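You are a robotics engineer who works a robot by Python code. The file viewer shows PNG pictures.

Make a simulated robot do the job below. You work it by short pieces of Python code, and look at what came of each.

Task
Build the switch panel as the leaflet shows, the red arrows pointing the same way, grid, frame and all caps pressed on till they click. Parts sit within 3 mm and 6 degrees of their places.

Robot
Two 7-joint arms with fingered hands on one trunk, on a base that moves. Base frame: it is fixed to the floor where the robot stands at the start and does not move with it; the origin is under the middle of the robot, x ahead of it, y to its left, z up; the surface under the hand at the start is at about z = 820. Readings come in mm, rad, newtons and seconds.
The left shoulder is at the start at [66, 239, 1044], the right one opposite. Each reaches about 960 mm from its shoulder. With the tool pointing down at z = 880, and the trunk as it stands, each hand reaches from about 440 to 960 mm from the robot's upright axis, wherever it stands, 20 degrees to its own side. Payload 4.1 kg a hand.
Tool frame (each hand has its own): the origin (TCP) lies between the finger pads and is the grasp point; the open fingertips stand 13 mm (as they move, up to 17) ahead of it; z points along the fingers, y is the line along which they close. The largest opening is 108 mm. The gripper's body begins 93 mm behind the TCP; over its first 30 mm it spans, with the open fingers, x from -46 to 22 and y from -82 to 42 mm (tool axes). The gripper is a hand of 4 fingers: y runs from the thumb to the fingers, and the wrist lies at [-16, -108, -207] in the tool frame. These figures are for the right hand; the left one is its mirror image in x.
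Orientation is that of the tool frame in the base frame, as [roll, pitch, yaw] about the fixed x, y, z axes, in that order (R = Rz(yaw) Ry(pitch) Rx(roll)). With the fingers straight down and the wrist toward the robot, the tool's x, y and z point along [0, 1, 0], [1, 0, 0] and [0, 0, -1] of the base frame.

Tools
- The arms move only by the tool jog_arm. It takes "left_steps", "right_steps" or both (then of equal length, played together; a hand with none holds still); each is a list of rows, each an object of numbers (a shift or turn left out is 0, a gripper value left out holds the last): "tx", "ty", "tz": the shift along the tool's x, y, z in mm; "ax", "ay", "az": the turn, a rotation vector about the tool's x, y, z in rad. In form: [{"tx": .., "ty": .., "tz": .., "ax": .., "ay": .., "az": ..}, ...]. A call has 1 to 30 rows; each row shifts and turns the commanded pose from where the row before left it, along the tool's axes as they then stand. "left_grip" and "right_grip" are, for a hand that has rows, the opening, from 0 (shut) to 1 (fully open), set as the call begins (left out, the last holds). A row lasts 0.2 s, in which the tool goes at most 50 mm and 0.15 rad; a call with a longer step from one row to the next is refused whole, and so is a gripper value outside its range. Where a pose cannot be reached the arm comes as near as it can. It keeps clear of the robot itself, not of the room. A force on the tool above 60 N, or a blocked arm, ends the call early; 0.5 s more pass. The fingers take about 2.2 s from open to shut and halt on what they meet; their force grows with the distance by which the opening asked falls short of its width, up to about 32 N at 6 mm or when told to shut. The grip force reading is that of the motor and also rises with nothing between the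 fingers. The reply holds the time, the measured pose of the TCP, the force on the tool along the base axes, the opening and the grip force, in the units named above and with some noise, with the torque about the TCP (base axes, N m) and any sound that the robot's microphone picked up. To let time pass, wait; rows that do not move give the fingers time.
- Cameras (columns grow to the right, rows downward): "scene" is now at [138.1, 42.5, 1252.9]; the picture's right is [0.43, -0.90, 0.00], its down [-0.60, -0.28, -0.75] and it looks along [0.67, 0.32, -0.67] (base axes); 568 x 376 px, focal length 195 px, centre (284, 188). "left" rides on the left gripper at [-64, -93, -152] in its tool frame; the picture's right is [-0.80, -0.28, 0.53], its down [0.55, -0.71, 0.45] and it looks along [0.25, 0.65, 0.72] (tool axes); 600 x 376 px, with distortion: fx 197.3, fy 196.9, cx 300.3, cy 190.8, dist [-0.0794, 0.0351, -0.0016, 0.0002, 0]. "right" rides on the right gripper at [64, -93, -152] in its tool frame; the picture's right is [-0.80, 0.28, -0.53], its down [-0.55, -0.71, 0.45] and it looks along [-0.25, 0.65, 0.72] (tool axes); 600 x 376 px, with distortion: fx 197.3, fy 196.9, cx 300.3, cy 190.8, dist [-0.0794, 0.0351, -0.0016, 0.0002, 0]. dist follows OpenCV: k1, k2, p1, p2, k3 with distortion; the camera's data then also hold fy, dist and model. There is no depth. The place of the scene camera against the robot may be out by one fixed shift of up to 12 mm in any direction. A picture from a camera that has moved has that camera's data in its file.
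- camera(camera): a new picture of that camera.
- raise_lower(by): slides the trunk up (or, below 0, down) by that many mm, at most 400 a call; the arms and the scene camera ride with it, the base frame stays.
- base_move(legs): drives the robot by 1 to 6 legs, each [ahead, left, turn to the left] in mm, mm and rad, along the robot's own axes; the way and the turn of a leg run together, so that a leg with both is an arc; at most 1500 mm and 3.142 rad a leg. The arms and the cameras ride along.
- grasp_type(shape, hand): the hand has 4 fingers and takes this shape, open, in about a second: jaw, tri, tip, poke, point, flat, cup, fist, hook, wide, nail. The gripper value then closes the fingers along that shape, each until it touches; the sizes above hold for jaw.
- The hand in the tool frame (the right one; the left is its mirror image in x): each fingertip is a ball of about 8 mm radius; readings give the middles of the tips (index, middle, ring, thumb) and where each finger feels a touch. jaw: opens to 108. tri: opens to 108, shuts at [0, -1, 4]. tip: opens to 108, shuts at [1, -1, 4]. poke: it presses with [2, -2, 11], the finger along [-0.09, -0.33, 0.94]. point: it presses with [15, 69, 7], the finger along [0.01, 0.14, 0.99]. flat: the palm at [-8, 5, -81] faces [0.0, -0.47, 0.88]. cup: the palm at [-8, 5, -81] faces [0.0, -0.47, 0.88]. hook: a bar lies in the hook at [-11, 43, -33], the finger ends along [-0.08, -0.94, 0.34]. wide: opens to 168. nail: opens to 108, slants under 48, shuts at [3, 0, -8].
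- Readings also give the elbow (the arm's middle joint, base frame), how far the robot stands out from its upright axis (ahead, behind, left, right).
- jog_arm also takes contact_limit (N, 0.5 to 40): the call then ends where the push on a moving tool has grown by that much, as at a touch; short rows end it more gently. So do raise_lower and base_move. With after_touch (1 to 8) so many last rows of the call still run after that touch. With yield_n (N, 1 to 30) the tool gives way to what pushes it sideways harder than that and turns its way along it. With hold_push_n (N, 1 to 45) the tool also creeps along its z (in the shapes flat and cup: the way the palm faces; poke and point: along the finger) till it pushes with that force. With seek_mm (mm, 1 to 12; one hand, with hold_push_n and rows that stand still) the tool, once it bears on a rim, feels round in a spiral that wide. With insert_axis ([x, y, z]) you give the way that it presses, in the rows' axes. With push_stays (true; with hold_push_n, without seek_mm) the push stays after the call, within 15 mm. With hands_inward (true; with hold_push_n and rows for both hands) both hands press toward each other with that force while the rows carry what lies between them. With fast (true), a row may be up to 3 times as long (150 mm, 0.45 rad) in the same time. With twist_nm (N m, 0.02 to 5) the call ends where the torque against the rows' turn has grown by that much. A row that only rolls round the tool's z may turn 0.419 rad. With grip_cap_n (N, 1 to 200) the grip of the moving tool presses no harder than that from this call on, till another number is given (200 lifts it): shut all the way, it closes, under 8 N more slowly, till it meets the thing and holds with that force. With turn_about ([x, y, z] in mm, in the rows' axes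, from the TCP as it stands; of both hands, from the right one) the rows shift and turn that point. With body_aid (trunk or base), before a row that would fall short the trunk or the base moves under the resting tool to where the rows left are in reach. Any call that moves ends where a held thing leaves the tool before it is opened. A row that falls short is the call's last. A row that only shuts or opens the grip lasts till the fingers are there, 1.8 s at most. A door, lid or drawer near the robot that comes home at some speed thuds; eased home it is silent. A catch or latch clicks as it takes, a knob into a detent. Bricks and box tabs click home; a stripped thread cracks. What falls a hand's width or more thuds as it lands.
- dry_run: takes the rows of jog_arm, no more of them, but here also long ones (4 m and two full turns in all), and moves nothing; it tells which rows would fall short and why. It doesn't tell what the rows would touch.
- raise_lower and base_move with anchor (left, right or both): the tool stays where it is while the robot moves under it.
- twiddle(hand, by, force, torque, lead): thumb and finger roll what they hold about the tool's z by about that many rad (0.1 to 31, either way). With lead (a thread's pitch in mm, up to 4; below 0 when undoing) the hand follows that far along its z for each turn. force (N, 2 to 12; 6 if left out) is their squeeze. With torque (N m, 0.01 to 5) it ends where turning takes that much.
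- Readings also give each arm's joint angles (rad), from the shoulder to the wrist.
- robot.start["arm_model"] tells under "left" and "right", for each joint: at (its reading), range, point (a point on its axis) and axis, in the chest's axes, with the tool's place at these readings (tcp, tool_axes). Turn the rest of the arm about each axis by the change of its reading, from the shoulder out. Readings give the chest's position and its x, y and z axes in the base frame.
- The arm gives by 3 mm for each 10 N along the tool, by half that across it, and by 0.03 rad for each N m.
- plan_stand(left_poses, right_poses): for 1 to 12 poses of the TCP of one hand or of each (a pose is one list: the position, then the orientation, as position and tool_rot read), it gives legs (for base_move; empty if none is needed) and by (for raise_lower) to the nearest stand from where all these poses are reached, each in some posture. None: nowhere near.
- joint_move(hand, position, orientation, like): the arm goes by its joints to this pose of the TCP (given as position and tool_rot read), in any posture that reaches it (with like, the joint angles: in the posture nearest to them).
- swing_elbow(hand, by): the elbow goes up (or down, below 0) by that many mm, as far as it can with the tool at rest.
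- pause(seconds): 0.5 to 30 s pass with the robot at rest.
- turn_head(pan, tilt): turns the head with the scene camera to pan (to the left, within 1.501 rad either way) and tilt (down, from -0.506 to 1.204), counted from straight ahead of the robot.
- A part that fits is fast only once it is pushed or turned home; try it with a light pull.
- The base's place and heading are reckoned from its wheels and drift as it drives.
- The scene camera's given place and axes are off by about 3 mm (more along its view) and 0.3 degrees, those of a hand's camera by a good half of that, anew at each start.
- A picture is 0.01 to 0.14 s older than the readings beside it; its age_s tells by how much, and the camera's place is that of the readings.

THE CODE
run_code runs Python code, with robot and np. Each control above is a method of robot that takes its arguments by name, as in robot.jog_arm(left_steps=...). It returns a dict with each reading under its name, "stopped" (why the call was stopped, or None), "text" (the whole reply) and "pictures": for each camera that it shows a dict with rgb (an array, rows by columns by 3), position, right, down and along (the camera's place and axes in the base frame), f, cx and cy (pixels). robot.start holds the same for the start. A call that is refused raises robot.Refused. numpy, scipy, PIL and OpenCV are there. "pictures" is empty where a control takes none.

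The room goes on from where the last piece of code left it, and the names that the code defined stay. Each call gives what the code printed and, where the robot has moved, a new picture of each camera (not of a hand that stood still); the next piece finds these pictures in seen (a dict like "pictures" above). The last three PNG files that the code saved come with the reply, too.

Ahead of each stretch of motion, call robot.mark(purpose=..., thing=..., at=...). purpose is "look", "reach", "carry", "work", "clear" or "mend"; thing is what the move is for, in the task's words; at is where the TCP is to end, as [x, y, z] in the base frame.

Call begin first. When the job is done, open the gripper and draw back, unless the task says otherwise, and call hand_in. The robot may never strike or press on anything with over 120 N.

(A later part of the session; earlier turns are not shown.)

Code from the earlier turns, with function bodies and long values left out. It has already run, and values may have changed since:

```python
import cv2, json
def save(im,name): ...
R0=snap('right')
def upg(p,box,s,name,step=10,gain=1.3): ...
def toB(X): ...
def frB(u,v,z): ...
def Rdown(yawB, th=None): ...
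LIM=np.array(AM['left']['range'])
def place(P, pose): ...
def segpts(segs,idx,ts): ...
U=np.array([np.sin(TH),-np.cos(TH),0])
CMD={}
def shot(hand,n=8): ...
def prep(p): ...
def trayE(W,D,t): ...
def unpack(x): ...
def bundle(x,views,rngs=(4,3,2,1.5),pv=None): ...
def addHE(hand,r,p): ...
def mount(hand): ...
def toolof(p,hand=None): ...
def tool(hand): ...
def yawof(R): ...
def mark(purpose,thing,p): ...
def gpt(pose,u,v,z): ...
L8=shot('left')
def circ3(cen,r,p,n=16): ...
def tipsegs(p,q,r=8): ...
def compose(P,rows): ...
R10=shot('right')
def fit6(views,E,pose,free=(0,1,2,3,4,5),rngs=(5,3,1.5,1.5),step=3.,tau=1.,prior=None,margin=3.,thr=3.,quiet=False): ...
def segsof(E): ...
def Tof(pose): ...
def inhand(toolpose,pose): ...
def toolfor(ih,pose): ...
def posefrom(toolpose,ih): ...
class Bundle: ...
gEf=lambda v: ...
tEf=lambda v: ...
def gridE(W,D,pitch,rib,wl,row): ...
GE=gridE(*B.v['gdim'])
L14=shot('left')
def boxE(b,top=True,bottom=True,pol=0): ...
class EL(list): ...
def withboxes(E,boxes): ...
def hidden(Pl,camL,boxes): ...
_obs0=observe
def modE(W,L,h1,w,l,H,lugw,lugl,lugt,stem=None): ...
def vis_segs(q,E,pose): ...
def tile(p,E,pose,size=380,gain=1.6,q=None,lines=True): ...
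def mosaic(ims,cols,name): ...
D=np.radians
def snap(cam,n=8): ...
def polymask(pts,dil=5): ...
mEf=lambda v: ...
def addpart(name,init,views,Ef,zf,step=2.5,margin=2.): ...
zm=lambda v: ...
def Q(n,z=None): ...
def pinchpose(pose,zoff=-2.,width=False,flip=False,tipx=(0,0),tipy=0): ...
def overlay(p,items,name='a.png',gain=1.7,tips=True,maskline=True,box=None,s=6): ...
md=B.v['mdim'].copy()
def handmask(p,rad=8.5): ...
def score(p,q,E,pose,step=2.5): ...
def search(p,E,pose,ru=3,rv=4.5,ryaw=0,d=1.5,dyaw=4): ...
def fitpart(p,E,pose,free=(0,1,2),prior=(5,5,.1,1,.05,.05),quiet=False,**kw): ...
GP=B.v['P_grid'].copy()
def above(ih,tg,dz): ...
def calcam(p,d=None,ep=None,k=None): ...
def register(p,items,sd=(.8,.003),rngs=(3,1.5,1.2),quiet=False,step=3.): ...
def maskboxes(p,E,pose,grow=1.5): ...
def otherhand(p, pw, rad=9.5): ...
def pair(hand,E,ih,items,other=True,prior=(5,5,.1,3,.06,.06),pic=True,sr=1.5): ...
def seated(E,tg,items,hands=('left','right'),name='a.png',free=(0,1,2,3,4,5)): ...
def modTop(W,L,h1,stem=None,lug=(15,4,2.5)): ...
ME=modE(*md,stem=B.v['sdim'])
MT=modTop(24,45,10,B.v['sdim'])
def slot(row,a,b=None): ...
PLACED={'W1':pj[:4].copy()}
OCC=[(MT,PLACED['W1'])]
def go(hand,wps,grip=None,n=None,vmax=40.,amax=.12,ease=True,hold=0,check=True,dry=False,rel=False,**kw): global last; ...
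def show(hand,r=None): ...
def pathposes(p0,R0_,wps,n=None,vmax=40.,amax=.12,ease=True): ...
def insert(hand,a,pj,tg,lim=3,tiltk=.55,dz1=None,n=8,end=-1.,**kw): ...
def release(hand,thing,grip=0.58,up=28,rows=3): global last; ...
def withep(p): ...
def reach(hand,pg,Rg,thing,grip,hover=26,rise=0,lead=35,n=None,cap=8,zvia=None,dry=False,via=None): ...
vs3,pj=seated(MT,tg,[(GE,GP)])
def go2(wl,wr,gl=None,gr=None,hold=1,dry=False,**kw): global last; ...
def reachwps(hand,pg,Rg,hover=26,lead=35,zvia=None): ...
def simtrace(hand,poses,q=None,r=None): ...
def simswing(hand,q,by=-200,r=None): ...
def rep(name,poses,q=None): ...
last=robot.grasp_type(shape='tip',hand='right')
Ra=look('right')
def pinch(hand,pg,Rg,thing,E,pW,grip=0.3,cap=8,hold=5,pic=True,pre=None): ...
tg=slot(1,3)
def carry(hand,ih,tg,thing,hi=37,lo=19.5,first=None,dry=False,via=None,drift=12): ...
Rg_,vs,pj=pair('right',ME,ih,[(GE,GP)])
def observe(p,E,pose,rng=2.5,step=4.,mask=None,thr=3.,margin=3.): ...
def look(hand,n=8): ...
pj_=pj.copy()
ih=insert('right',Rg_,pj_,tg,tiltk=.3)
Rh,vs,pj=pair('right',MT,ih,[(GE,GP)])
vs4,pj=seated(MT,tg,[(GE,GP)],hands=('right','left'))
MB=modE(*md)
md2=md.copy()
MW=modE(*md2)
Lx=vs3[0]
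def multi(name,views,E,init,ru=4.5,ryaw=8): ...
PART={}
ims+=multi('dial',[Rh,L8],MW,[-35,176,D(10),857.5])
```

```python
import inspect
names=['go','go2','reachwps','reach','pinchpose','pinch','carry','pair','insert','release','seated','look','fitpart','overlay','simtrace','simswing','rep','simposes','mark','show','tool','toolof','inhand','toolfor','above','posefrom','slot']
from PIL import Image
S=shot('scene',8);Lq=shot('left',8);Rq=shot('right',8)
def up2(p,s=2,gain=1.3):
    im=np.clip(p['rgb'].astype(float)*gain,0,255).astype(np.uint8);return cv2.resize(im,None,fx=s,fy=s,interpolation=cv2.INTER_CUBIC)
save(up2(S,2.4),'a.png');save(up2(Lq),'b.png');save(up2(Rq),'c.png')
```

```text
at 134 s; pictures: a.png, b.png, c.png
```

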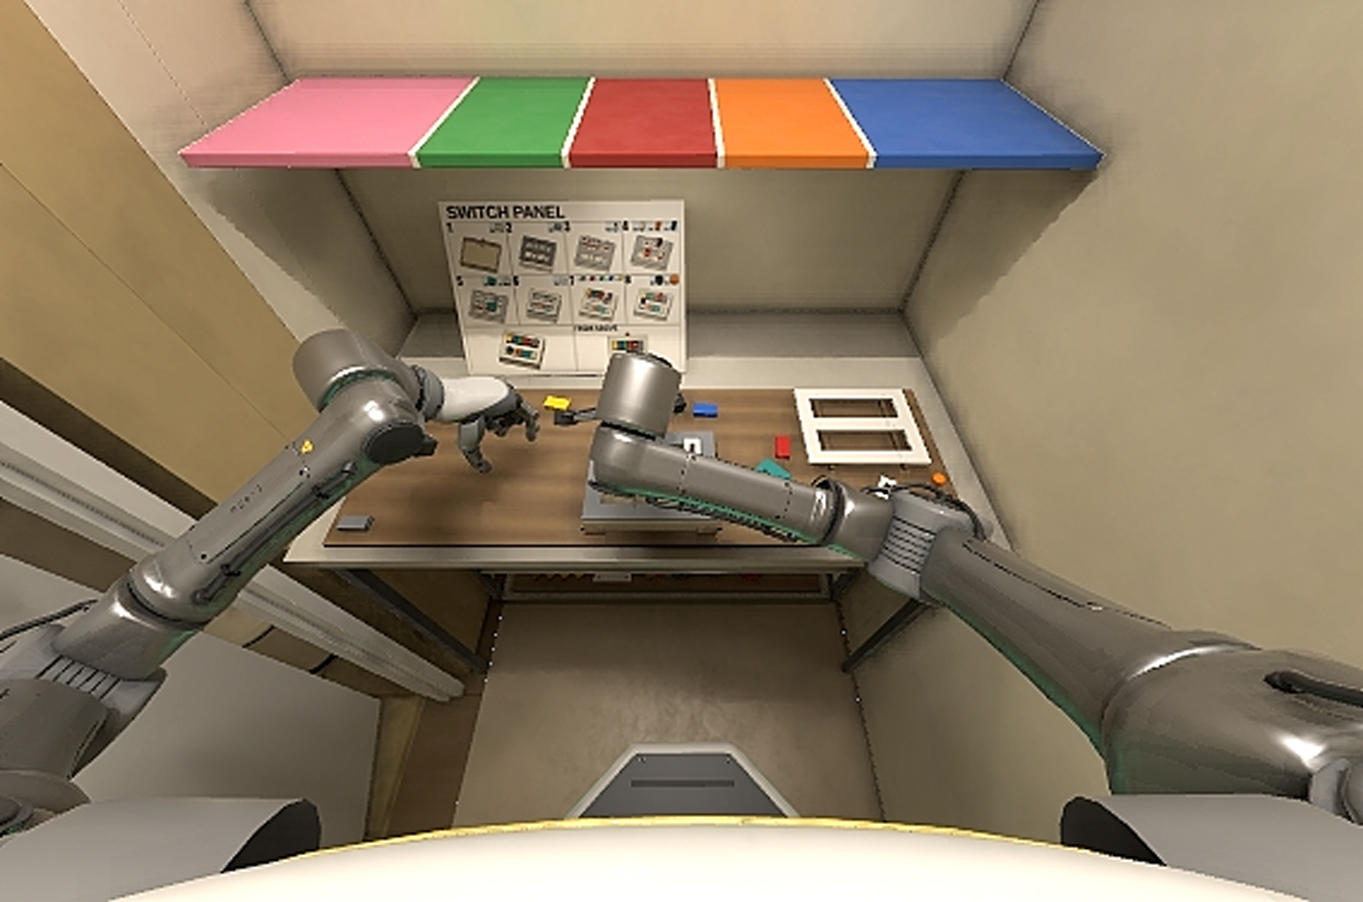

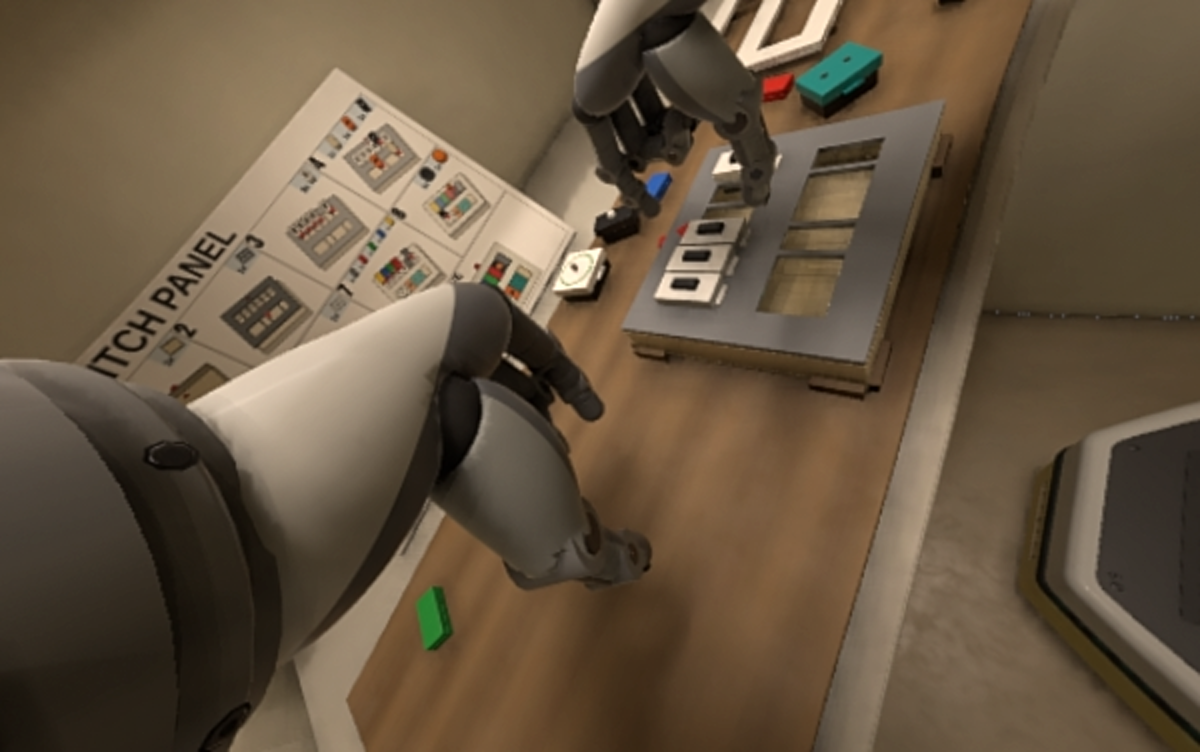

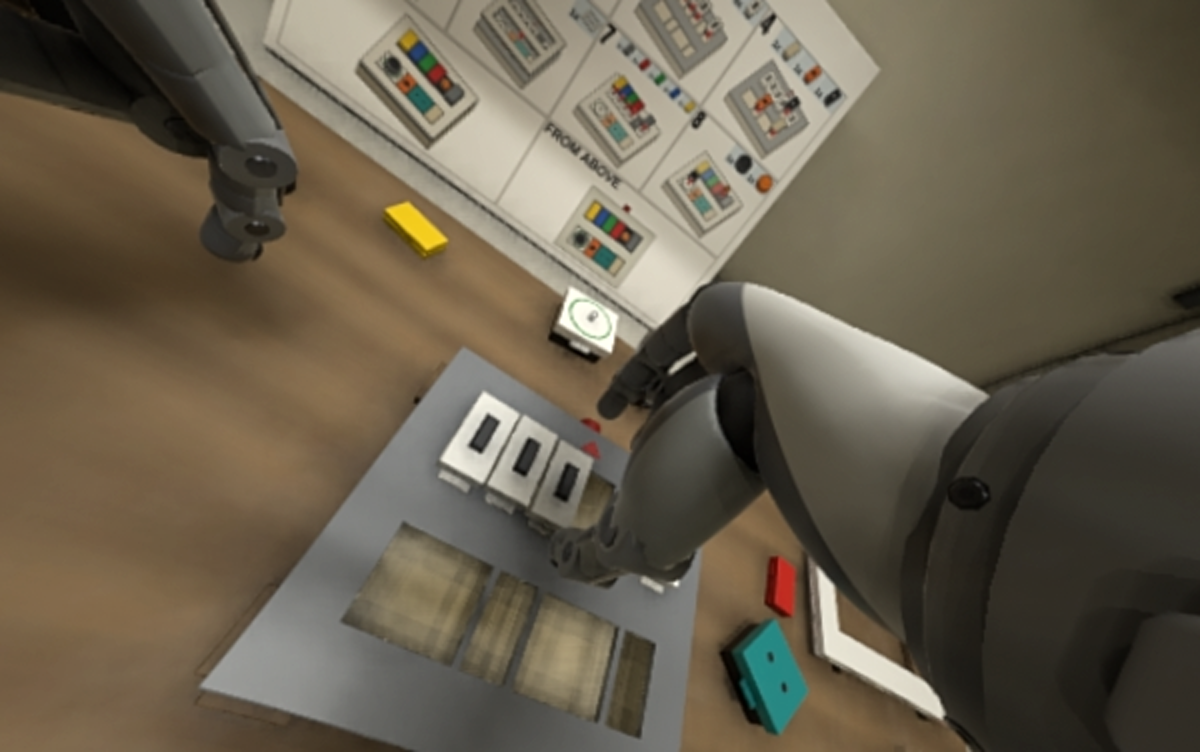

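```python
pW=PART['W5'].copy()
pg,Rg=pinchpose(pW,zoff=0.5,tipx=(-1.7,0),tipy=-1.5)
print(toB(pg),np.degrees(yawof(Rg)))
p0,R0_=CMD['right']
def pp(wps,start=None): return pathposes(*(start or CMD['right']),wps)
wps=reachwps('right',pg,Rg)
q=rep('direct',pp([(p0+[0,0,12]+15*U,R0_,25)]+wps))
q,E,em,lm=simtrace('right',pp([(p0+[0,0,12]+15*U,R0_,25)]+wps));print(E.round())
for um in (80,140,200,260):
    mid=(frB(um,10,935),Rdown(D(-28*um/370)))
    q1=rep('mid%d'%um,pp([(p0+[0,0,12]+15*U,R0_,25),mid]))
    for by in (-40,-80,-200):
        q2,e2=simswing('right',q1,by);print('   swing',by,e2.round(),q2)
        rep('     then',pp(wps,mid),q2)
for by in (-40,-80,-200):
    q2,e2=simswing('right',np.array(last['right_joint angles']),by);print('swing now',by,e2.round(),q2)
    rep('     then',pp([(p0+[0,0,12]+15*U,R0_,25)]+wps),q2)
print(LIM)
```

```text
[353.39 -29.3  858.  ] -28.16748815993477
direct max u 542.0 end [ 541. -374. 1008.] err 0.0 lim 0.16 [ 0.25  0.8  -0.66  2.21  0.15 -1.68  1.37]
[[ 303. -199. 1010.]
 [ 320. -202. 1009.]
 [ 347. -215. 1001.]
 [ 374. -229.  996.]
 [ 401. -245.  992.]
 [ 427. -262.  991.]
 [ 452. -281.  991.]
 [ 476. -301.  993.]
 [ 499. -322.  997.]
 [ 520. -343. 1003.]
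 [ 534. -359. 1008.]
 [ 542. -370. 1011.]
 [ 541. -373. 1009.]
 [ 541. -374. 1008.]]
mid80 max u 367.0 end [ 367. -222. 1000.] err 0.0 lim 0.16 [ 0.67  0.36 -0.96  2.04  0.16 -1.85  1.29]
   swing -40 [ 316. -263.  958.] [ 0.54  0.19 -0.8   1.99 -0.03 -1.87  1.03]
     then max u 468.0 end [ 467. -398.  946.] err 0.0 lim 0.12 [ 0.16  0.54 -0.44  2.18 -0.   -1.73  1.06]
   swing -80 [ 214. -325.  930.] [ 0.39 -0.11 -0.55  1.92 -0.34 -1.8   0.64]
     then max u 336.0 end [ 336. -408.  900.] err 0.0 lim 0.19 [ 0.12  0.15 -0.16  2.13 -0.24 -1.71  0.62]
   swing -200 [ 214. -325.  930.] [ 0.39 -0.11 -0.55  1.92 -0.34 -1.8   0.64]
     then max u 336.0 end [ 336. -408.  900.] err 0.0 lim 0.19 [ 0.12  0.15 -0.16  2.13 -0.24 -1.71  0.62]
mid140 max u 409.0 end [ 409. -241.  999.] err 0.0 lim 0.15 [ 0.61  0.46 -0.9   2.11  0.16 -1.86  1.29]
   swing -40 [ 358. -275.  957.] [ 0.5   0.29 -0.74  2.07 -0.   -1.88  1.05]
     then max u 476.0 end [ 475. -397.  951.] err 0.0 lim 0.12 [ 0.16  0.56 -0.46  2.18  0.01 -1.73  1.09]
   swing -80 [ 241. -331.  923.] [ 0.36 -0.05 -0.47  2.   -0.33 -1.82  0.62]
     then max u 335.0 end [ 334. -408.  900.] err 0.0 lim 0.18 [ 0.12  0.15 -0.16  2.12 -0.24 -1.71  0.62]
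   swing -200 [ 241. -331.  923.] [ 0.36 -0.05 -0.47  2.   -0.33 -1.82  0.62]
     then max u 335.0 end [ 334. -408.  900.] err 0.0 lim 0.18 [ 0.12  0.15 -0.16  2.12 -0.24 -1.71  0.62]
mid200 max u 449.0 end [ 449. -263. 1002.] err 0.0 lim 0.16 [ 0.55  0.56 -0.82  2.16  0.18 -1.85  1.29]
   swing -40 [ 400. -289.  961.] [ 0.45  0.4  -0.67  2.13  0.04 -1.88  1.08]
     then max u 483.0 end [ 482. -395.  956.] err 0.0 lim 0.13 [ 0.17  0.59 -0.48  2.18  0.03 -1.72  1.12]
   swing -80 [ 294. -328.  921.] [ 0.35  0.08 -0.44  2.06 -0.24 -1.85  0.69]
     then max u 363.0 end [ 363. -409.  904.] err 0.0 lim 0.15 [ 0.12  0.23 -0.22  2.13 -0.19 -1.72  0.71]
   swing -200 [ 261. -338.  918.] [ 0.33 -0.01 -0.37  2.05 -0.31 -1.83  0.58]
     then max u 327.0 end [ 327. -408.  899.] err 0.0 lim 0.18 [ 0.13  0.13 -0.15  2.12 -0.26 -1.7   0.59]
mid260 max u 486.0 end [ 486. -288. 1008.] err 0.0 lim 0.18 [ 0.48  0.66 -0.74  2.19  0.21 -1.82  1.3 ]
   swing -40 [ 440. -307.  968.] [ 0.41  0.5  -0.6   2.16  0.09 -1.86  1.1 ]
     then max u 489.0 end [ 489. -393.  960.] err 0.0 lim 0.15 [ 0.18  0.61 -0.49  2.19  0.04 -1.72  1.14]
   swing -80 [ 354. -330.  927.] [ 0.33  0.24 -0.4   2.11 -0.13 -1.87  0.78]
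     then max u 396.0 end [ 396. -408.  913.] err 0.0 lim 0.15 [ 0.13  0.32 -0.28  2.15 -0.13 -1.73  0.81]
   swing -200 [ 281. -342.  916.] [ 0.31  0.03 -0.25  2.08 -0.29 -1.83  0.54]
     then max u 319.0 end [ 319. -408.  898.] err 0.0 lim 0.19 [ 0.13  0.1  -0.13  2.12 -0.27 -1.7   0.57]
swing now -40 [ 252. -252.  966.] [ 0.61  0.04 -0.87  1.74 -0.08 -1.71  1.04]
     then max u 456.0 end [ 456. -401.  939.] err 0.0 lim 0.15 [ 0.15  0.5  -0.41  2.17 -0.02 -1.73  1.02]
swing now -80 [ 180. -311.  945.] [ 0.46 -0.19 -0.65  1.68 -0.34 -1.64  0.73]
     then max u 340.0 end [ 340. -409.  900.] err 0.0 lim 0.20 [ 0.12  0.16 -0.17  2.13 -0.23 -1.71  0.63]
swing now -200 [ 180. -311.  945.] [ 0.46 -0.19 -0.65  1.68 -0.34 -1.64  0.73]
     then max u 340.0 end [ 340. -409.  900.] err 0.0 lim 0.20 [ 0.12  0.16 -0.17  2.13 -0.23 -1.71  0.63]
[[-1.15  2.97]
 [-0.4   2.57]
 [-2.57  2.57]
 [ 0.03  2.51]
 [-2.86  2.86]
 [-2.01  2.01]
 [-3.    3.  ]]
at 134 s; pictures: none, as the robot has not moved
```

```python
mark('reach','white switch 5',pg)
mid=(frB(165,8,935),Rdown(D(-13)))
go('right',[(p0+[0,0,12]+15*U,R0_,25),mid],grip=0.58)
Rm1=look('right')
last=robot.swing_elbow(hand='right',by=-75);show('right')
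print(toB(CMD['right'][0]))
rep('then',pp(reachwps('right',pg,Rg)))
```

```text
right sim: err 0.0 limit margin 0.14 q [ 0.58  0.5  -0.87  2.14  0.17 -1.87  1.3 ] elbow [ 425. -251.  999.] hand[R,L,shelf,table,leaf] [308. 444. 190.  40. 170.] elb [115. 847. 421. 162. 490.] rows 6
right t 135.8 | B [167.62   6.45 933.68] yaw -13.12 lean [5. 4.] F [1.4 1.  0.1] Tq [-0.02  0.02 -0.01] w 63.8 gf 0.0
    q [0.571, 0.497, -0.873, 2.142, 0.145, -1.862, 1.297] elb [ 424. -255.  994.] tips [[0.3, 39.0, 4.5], [-4.3, -39.4, 3.2]]
    meas-cmd [ 2.62 -1.55 -1.32] [-6. -4.  2.]
right t 137.1 | B [164.28   8.25 934.47] yaw -12.98 lean [-2.  1.] F [-0.1 -0.6  0.3] Tq [ 0.01 -0.    0.01] w 63.8 gf 0.1
    q [0.382, 0.138, -0.562, 2.061, -0.185, -1.869, 0.815] elb [ 311. -316.  930.] tips [[0.3, 39.0, 4.5], [-4.3, -39.4, 3.2]]
[166.31   7.23 934.34]
then max u 402.0 end [ 401. -408.  913.] err 0.0 lim 0.13 [ 0.12  0.33 -0.29  2.15 -0.13 -1.73  0.83]
at 137 s; pictures: scene, right
```

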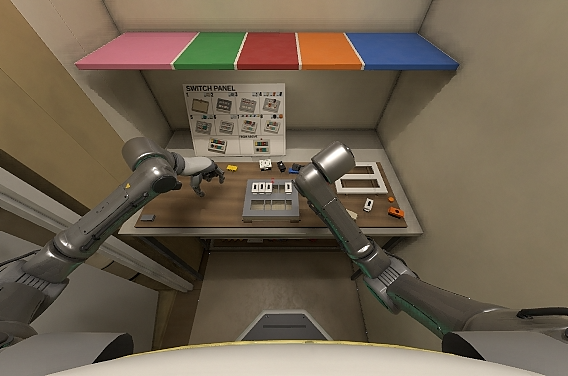

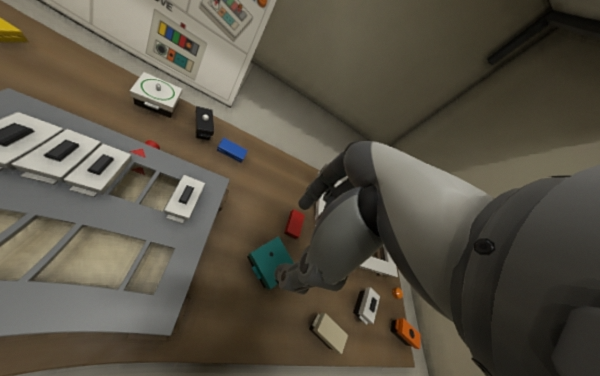

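```python
Rm2=look('right');Sm=shot('scene',12)
upg(Sm,(320,150,420,230),12,'a.png')
upg(Rm2,(260,170,460,376),5,'b.png',gain=1.8)
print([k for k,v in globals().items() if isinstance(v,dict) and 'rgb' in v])
```

```text
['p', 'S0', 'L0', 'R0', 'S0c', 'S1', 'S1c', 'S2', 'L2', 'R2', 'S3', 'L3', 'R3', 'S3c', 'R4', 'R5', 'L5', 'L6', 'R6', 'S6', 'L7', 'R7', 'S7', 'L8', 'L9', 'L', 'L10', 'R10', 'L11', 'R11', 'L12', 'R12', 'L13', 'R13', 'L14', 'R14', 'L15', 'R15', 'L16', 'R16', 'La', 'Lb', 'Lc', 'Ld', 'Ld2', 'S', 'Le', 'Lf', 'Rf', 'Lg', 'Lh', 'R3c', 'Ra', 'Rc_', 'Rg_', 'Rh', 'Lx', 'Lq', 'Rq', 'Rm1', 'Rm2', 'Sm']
at 137 s; pictures: a.png, b.png
```

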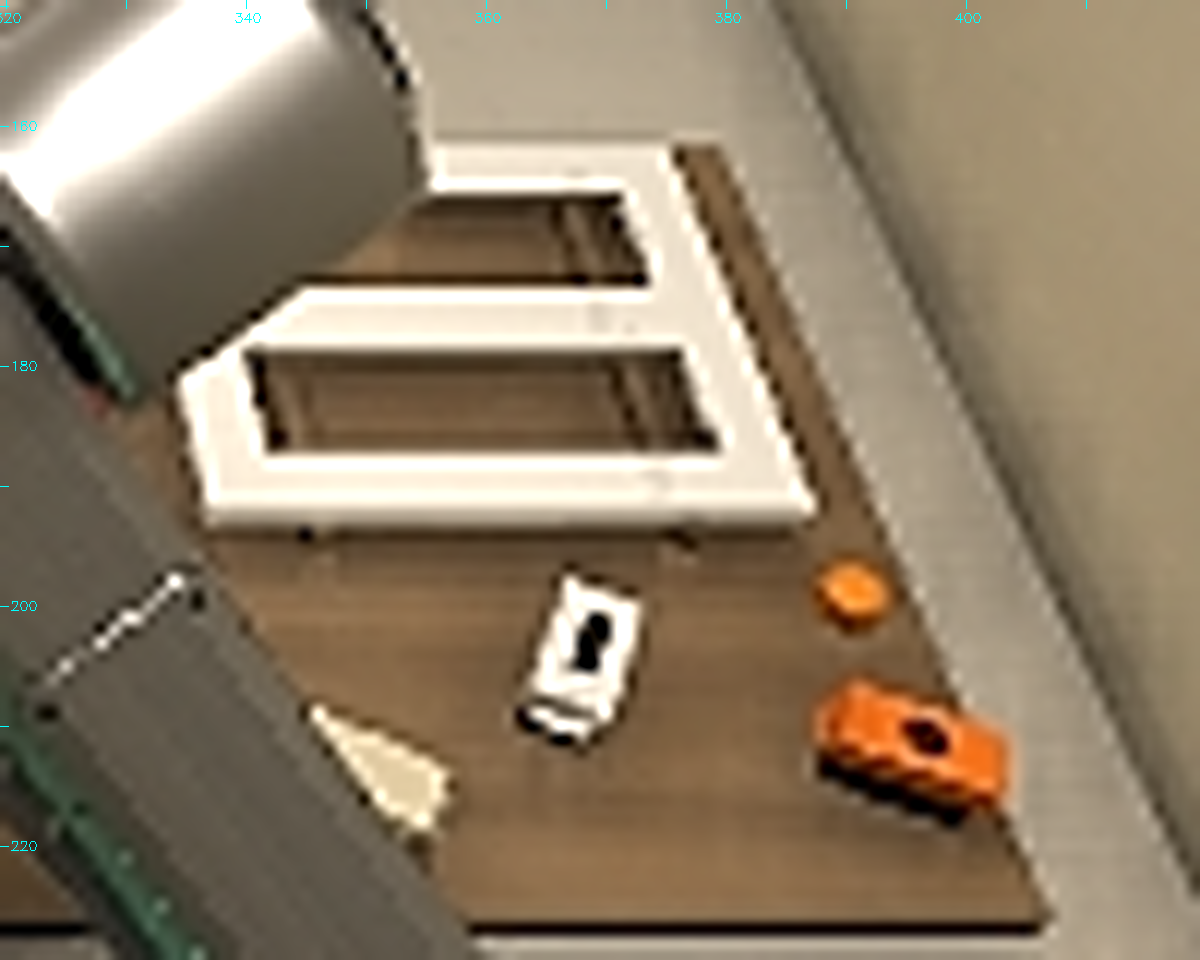

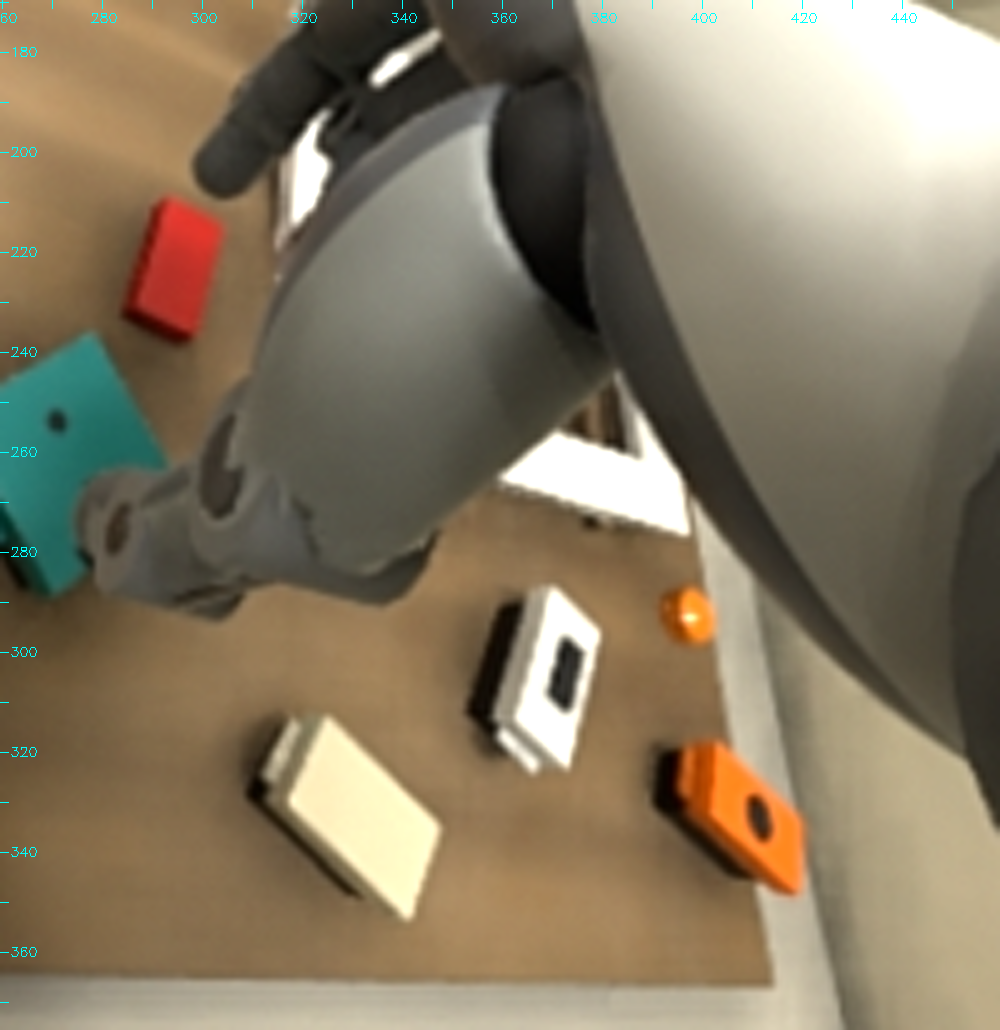

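```python
reach('right',pg,Rg,'white switch 5',0.58)
a=look('right');pW=fitpart(a,ME,pW,ru=4.5,rv=4.5)[:4];overlay(a,[(ME,pW)]);R5h=a
```

```text
right sim: err 0.0 limit margin 0.13 q [ 0.12  0.33 -0.29  2.15 -0.13 -1.73  0.83] elbow [ 401. -408.  913.] hand[R,L,shelf,table,leaf] [105. 607. 195.   7. 198.] elb [138. 869. 570. 202. 552.] rows 10
right t 139.1 | B [352.21 -30.12 885.75] yaw -28.06 lean [5. 0.] F [ 0.2  1.1 -0.8] Tq [ 0.01 -0.01 -0.01] w 63.8 gf 0.1
    q [0.126, 0.354, -0.312, 2.152, -0.12, -1.73, 0.852] elb [ 409. -407.  915.] tips [[0.3, 39.0, 4.5], [-4.3, -39.4, 3.2]]
    meas-cmd [-1.17 -0.82  1.75] [-3. -4. -2.]
fit u 354.44 v -31.13 yaw -27.64 deg z 857.50 tilt 0.0 0.0 mrad | n 176 med 0.19 sd [0.08 0.1  0.33 0.   0.   0.  ]
at 139 s; pictures: scene, right, a.png
```

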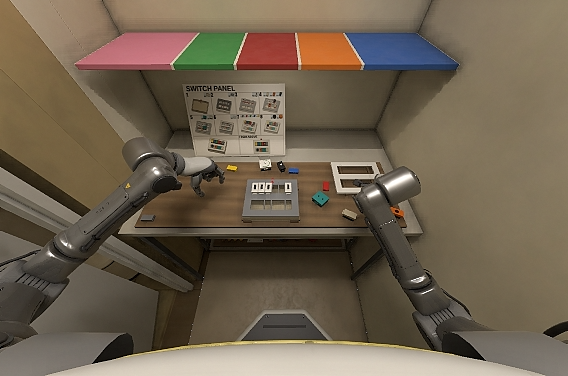

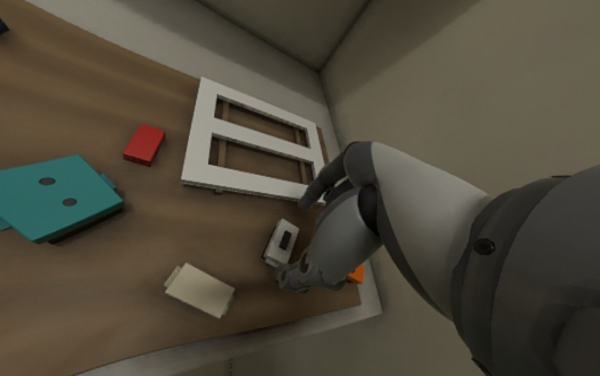

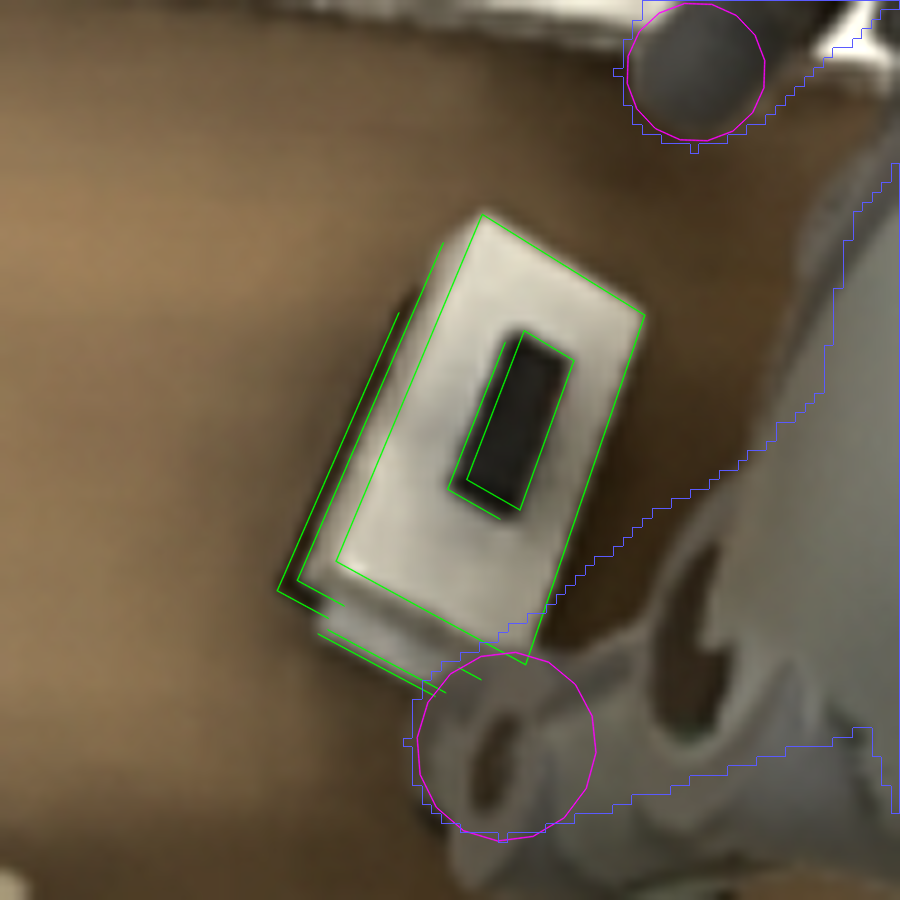

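```python
pg,Rg=pinchpose(pW,zoff=0.5,tipx=(-1.7,0),tipy=-1.5)
Lc,ih=pinch('right',pg,Rg,'white switch 5',ME,pW,grip=0.3)
R5g=Lc
tg=slot(1,4);print(tg)
carry('right',ih,tg,'white switch 5',first=54,drift=2,dry=True);None
```

```text
right t 140.7 | B [353.86 -28.54 856.93] yaw -28.11 lean [-6. -2.] F [0.4 0.1 0.3] Tq [ 0.01  0.02 -0.01] w 63.8 gf 0.2
    q [0.093, 0.346, -0.318, 2.098, -0.131, -1.644, 0.864] elb [ 404. -422.  914.] tips [[0.3, 39.0, 4.5], [-4.3, -39.4, 3.2]]
    meas-cmd [-0.26  0.06 -0.71] [3. 1. 7.]
right t 143.0 | B [352.83 -27.56 859.52] yaw -28.15 lean [-1.  2.] F [0.8 1.2 4.8] Tq [ 0.09 -0.03 -0.04] w 40.2 gf 8.1
    q [0.094, 0.347, -0.318, 2.1, -0.133, -1.646, 0.864] elb [ 404. -423.  911.] tips [[-0.6, 24.8, 3.8], [-2.7, -31.1, 2.9]]
   >> right_mean force: [0.57, -0.25, 2.36]
   >> right_touch: [[0.1, 22.7, 7.8], -, -, [-3.3, -25.9, 5.2]]
    meas-cmd [-1.16  1.01  2.23] [-4. -2.  6.]
fit u 353.62 v -30.35 yaw -27.53 deg z 857.50 tilt 0.0 0.0 mrad | n 137 med 0.14 sd [0.09 0.13 0.31 0.   0.   0.  ]
in hand [-2.02 -2.1   2.01]
[ 10.19  31.35  -0.   876.62]
right sim: err 0.0 limit margin 0.17 q [ 0.52 -0.01 -0.76  1.73 -0.16 -1.68  0.89] elbow [ 242. -281.  948.] hand[R,L,shelf,table,leaf] [105. 457. 193.   0. 159.] elb [133. 783. 516. 171. 527.] rows 18
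at 143 s; pictures: scene, right, a.png
```

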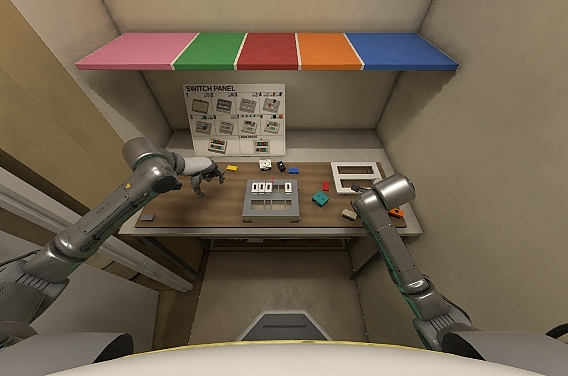

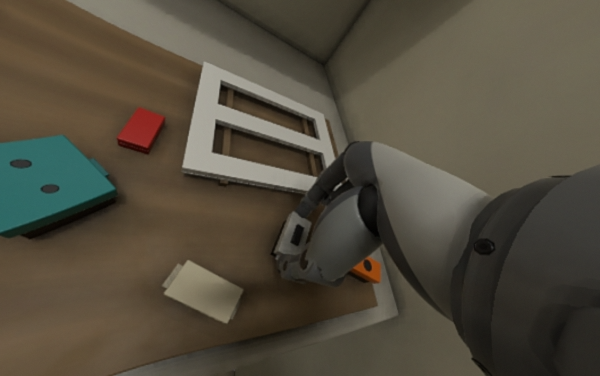

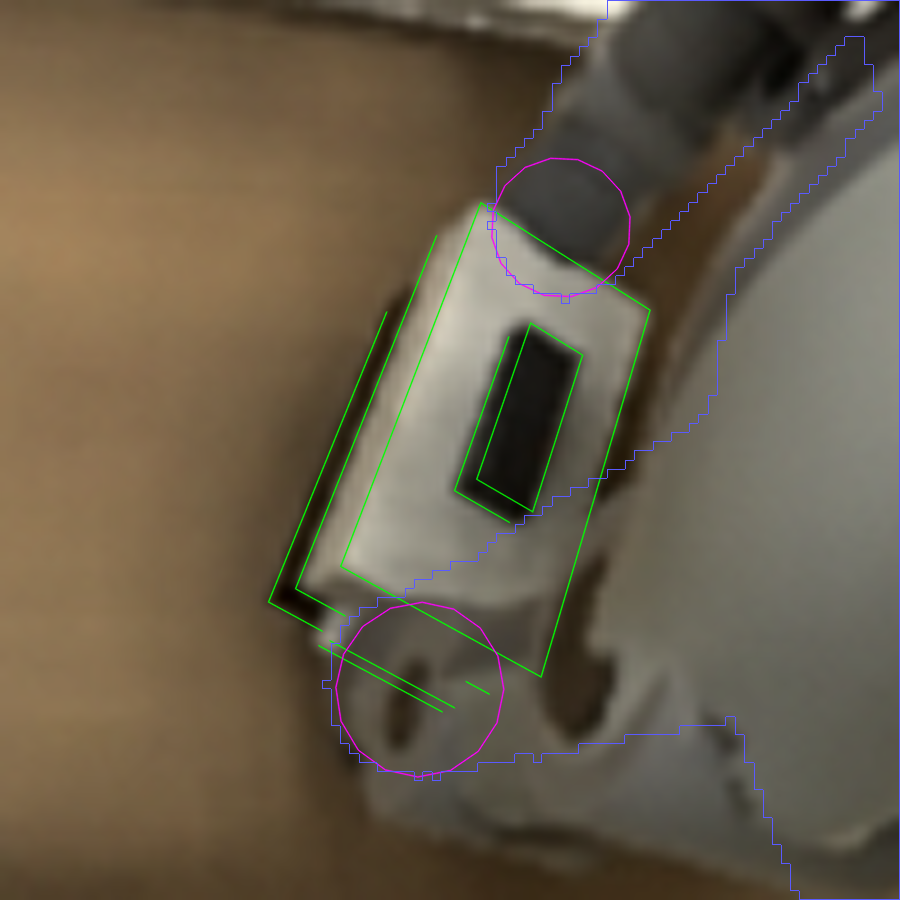

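```python
carry('right',ih,tg,'white switch 5',first=54,drift=2)
a,vs,pj=pair('right',ME,ih,[(GE,GP)]);print(tg)
```

```text
right sim: err 0.0 limit margin 0.17 q [ 0.52 -0.01 -0.76  1.73 -0.16 -1.68  0.89] elbow [ 242. -281.  948.] hand[R,L,shelf,table,leaf] [105. 457. 193.   0. 159.] elb [133. 783. 516. 171. 527.] rows 18
right t 147.1 | B [  7.34  32.83 898.78] yaw -0.58 lean [-3.  1.] F [ 0.3  0.8 -0.6] Tq [-0.03 -0.01 -0.04] w 38.5 gf 7.7
    q [0.691, 0.215, -1.002, 1.808, 0.099, -1.689, 1.216] elb [ 311. -219.  989.] tips [[-1.0, 24.1, 3.9], [-3.2, -30.7, 2.9]]
   >> right_touch: [[-1.4, 20.5, 4.3], -, -, [-3.0, -25.0, 4.5]]
    meas-cmd [-0.86 -0.64  0.64] [ 0.  2. -1.]
reg right [-0.32  1.24  0.18] [ 0.35 -1.98 -1.  ] n 285 med 0.14
reg left [ 0.52 -1.15 -0.68] [-0.93  1.39  0.5 ] n 382 med 0.13
fit u 9.27 v 29.68 yaw -0.26 deg z 895.99 tilt -48.3 -5.6 mrad | n 223 med 0.19 sd [ 0.13  0.19  0.4   0.23 13.92 10.39]
[ 10.19  31.35  -0.   876.62]
at 147 s; pictures: scene, right, a.png
```

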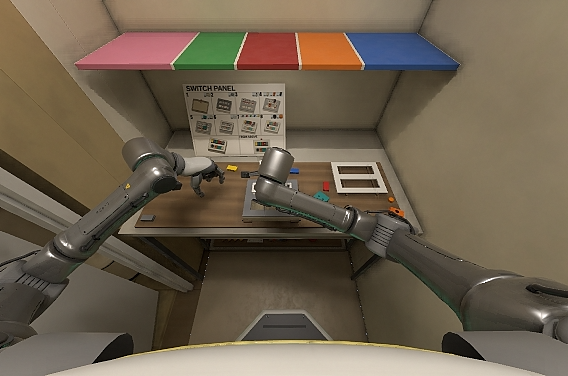

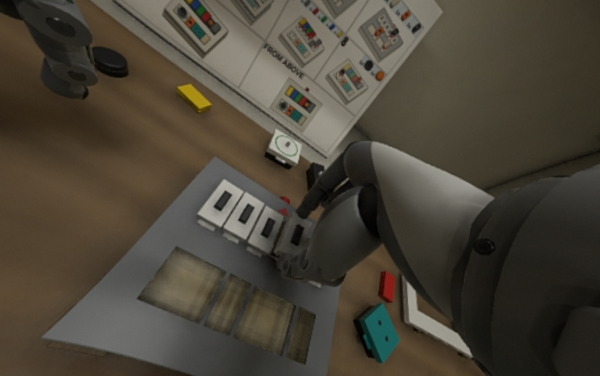

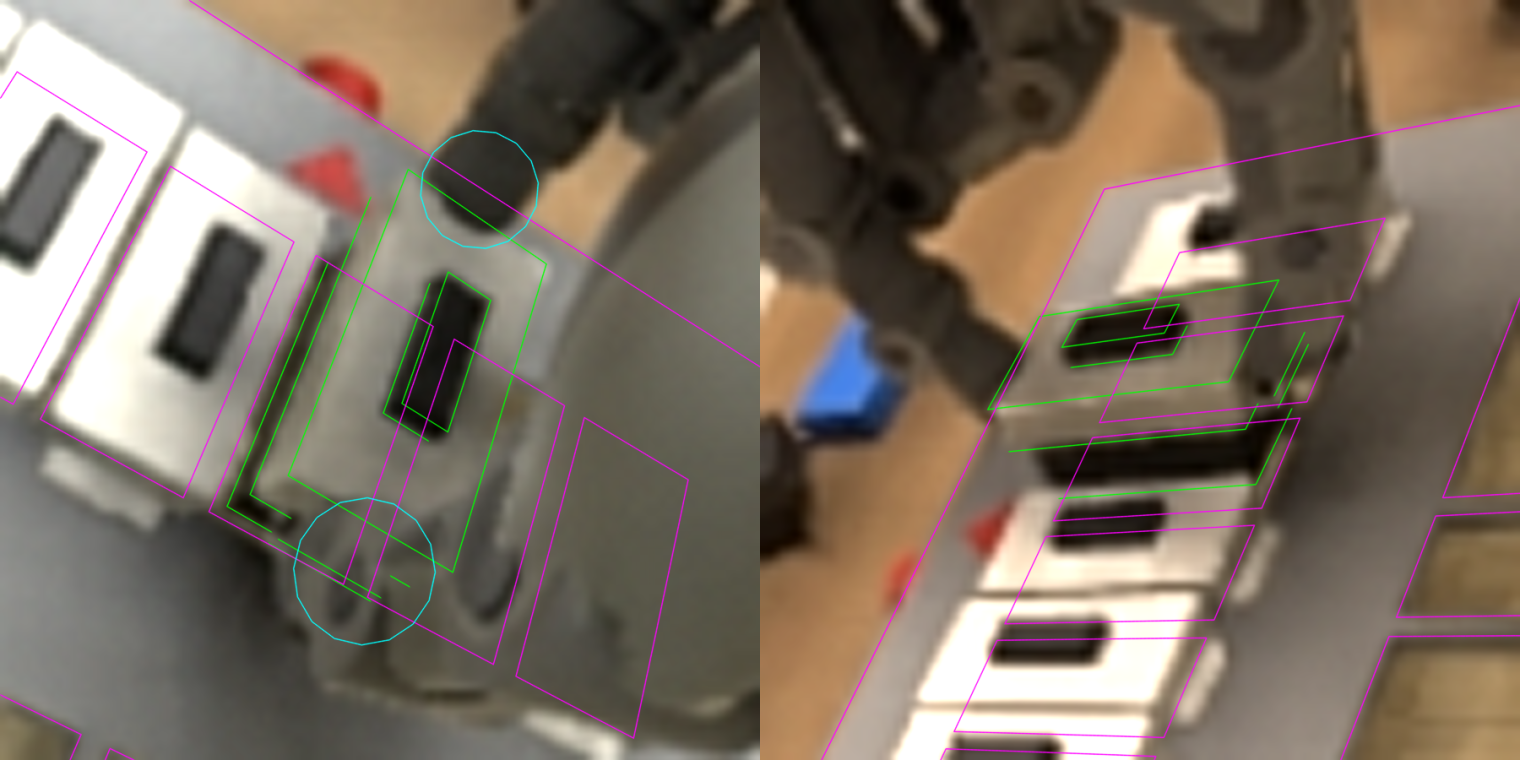

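```python
ih=insert('right',a,pj,tg,tiltk=.3)
a,vs,pj=pair('right',MT,ih,[(GE,GP)]);print(tg)
```

```text
right t 149.7 | B [  9.8   34.24 880.24] yaw -0.04 lean [14.  4.] F [-0.7 -0.4  0.3] Tq [ 0.05 -0.02 -0.03] w 38.5 gf 8.0
    q [0.677, 0.216, -1.025, 1.773, 0.077, -1.649, 1.213] elb [ 311. -223.  986.] tips [[-1.0, 24.1, 3.9], [-2.6, -31.5, 3.8]]
   >> right_touch: [[0.2, 20.4, 6.2], -, -, [-2.8, -25.9, 4.4]]
   >> stopped in row 9 (right hand): the force on the tool changed by as much as was asked; the commanded pose now lies on the row's line, as far along as the tool got
reg right [-1.31  0.29 -0.2 ] [-0.39 -0.94  0.9 ] n 267 med 0.13
reg left [ 0.53 -1.04 -0.51] [-0.55  1.34  0.44] n 373 med 0.15
fit u 10.52 v 30.92 yaw -0.06 deg z 877.87 tilt -32.1 -8.8 mrad | n 165 med 0.14 sd [ 0.16  0.2   0.43  0.24 11.73 10.14]
[ 10.19  31.35  -0.   876.62]
at 150 s; pictures: scene, right, a.png
```

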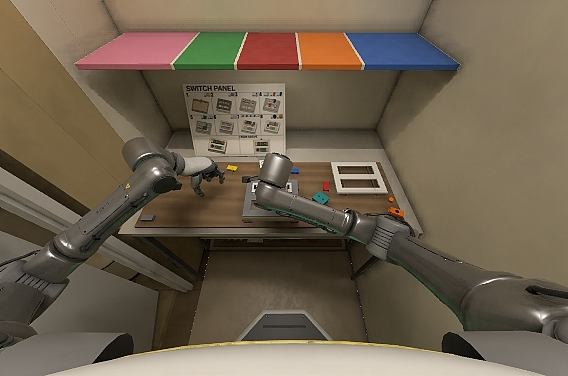

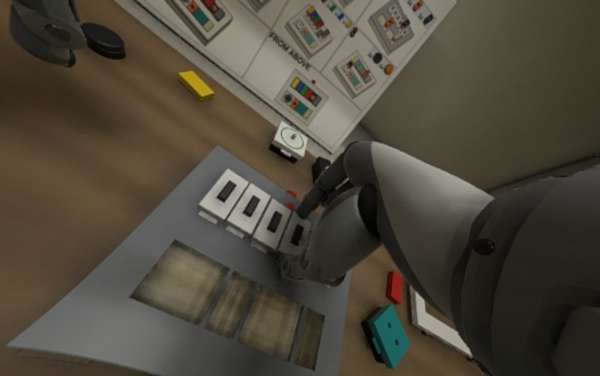

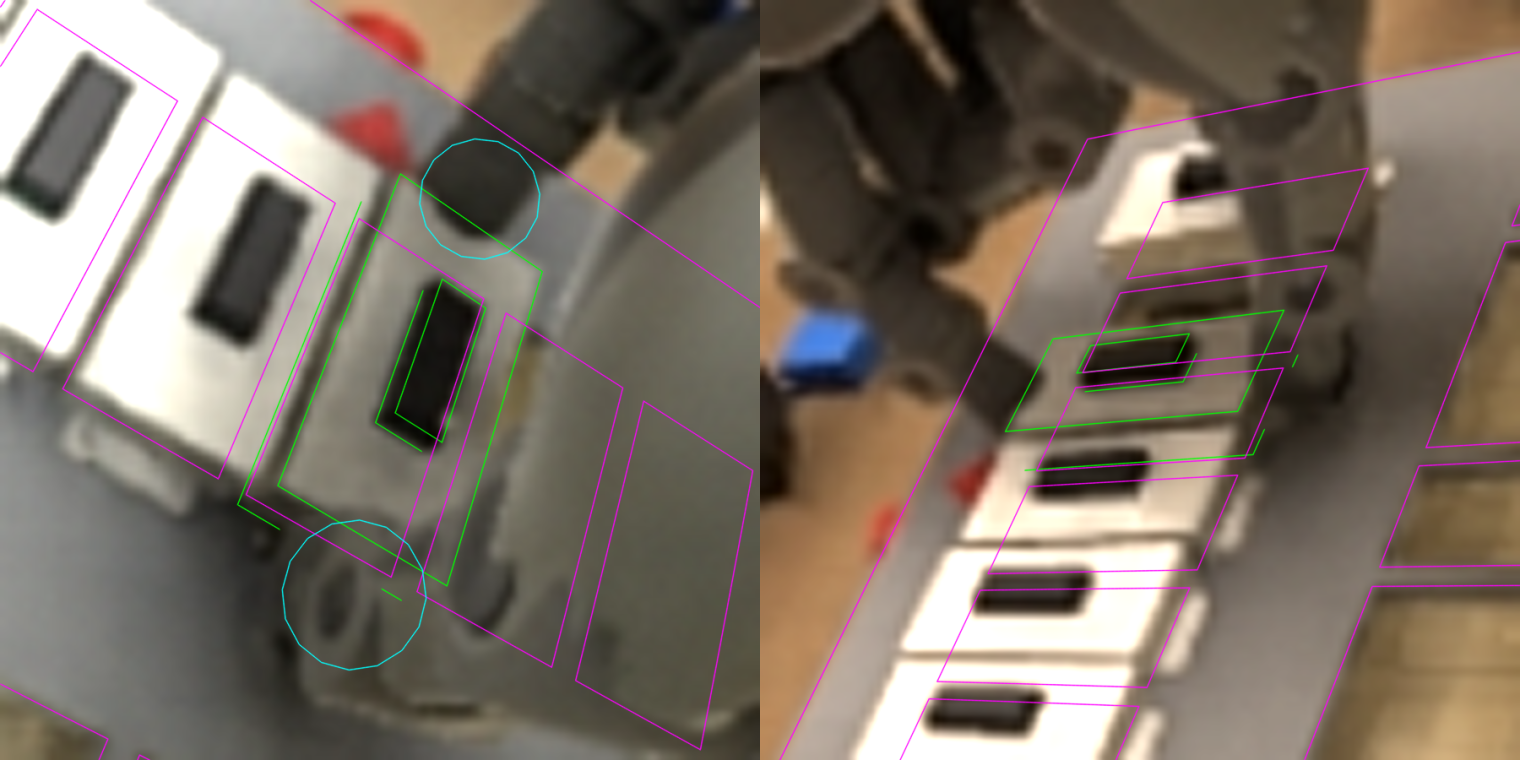

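```python
release('right','white switch 5',grip=0.58,up=28)
vs,pj=seated(MT,tg,[(GE,GP)],hands=('right','left'))
PLACED['W5']=pj[:4];OCC.append((MT,pj[:4].copy()))
```

```text
right t 152.2 | B [ 10.73  34.3  908.47] yaw -0.05 lean [13.  4.] F [-0.5  0.4  1.2] Tq [-0.02  0.01 -0.01] w 67.7 gf 0.0
    q [0.702, 0.211, -0.99, 1.819, 0.099, -1.716, 1.192] elb [ 309. -216.  994.] tips [[-0.6, 39.6, 5.1], [-4.5, -40.0, 2.8]]
reg right [-1.17  0.58 -0.4 ] [ 1.16 -3.88  1.18] n 307 med 0.15
reg left [ 0.5  -1.04 -0.64] [-0.78  1.14  0.28] n 403 med 0.13
fit u 10.67 v 30.63 yaw 0.43 deg z 876.90 tilt -39.6 -4.1 mrad | n 230 med 0.17 sd [ 0.14  0.15  0.4   0.21 10.34  6.95]
   target [ 10.19  31.35  -0.   876.62]
at 152 s; pictures: scene, right, a.png
```

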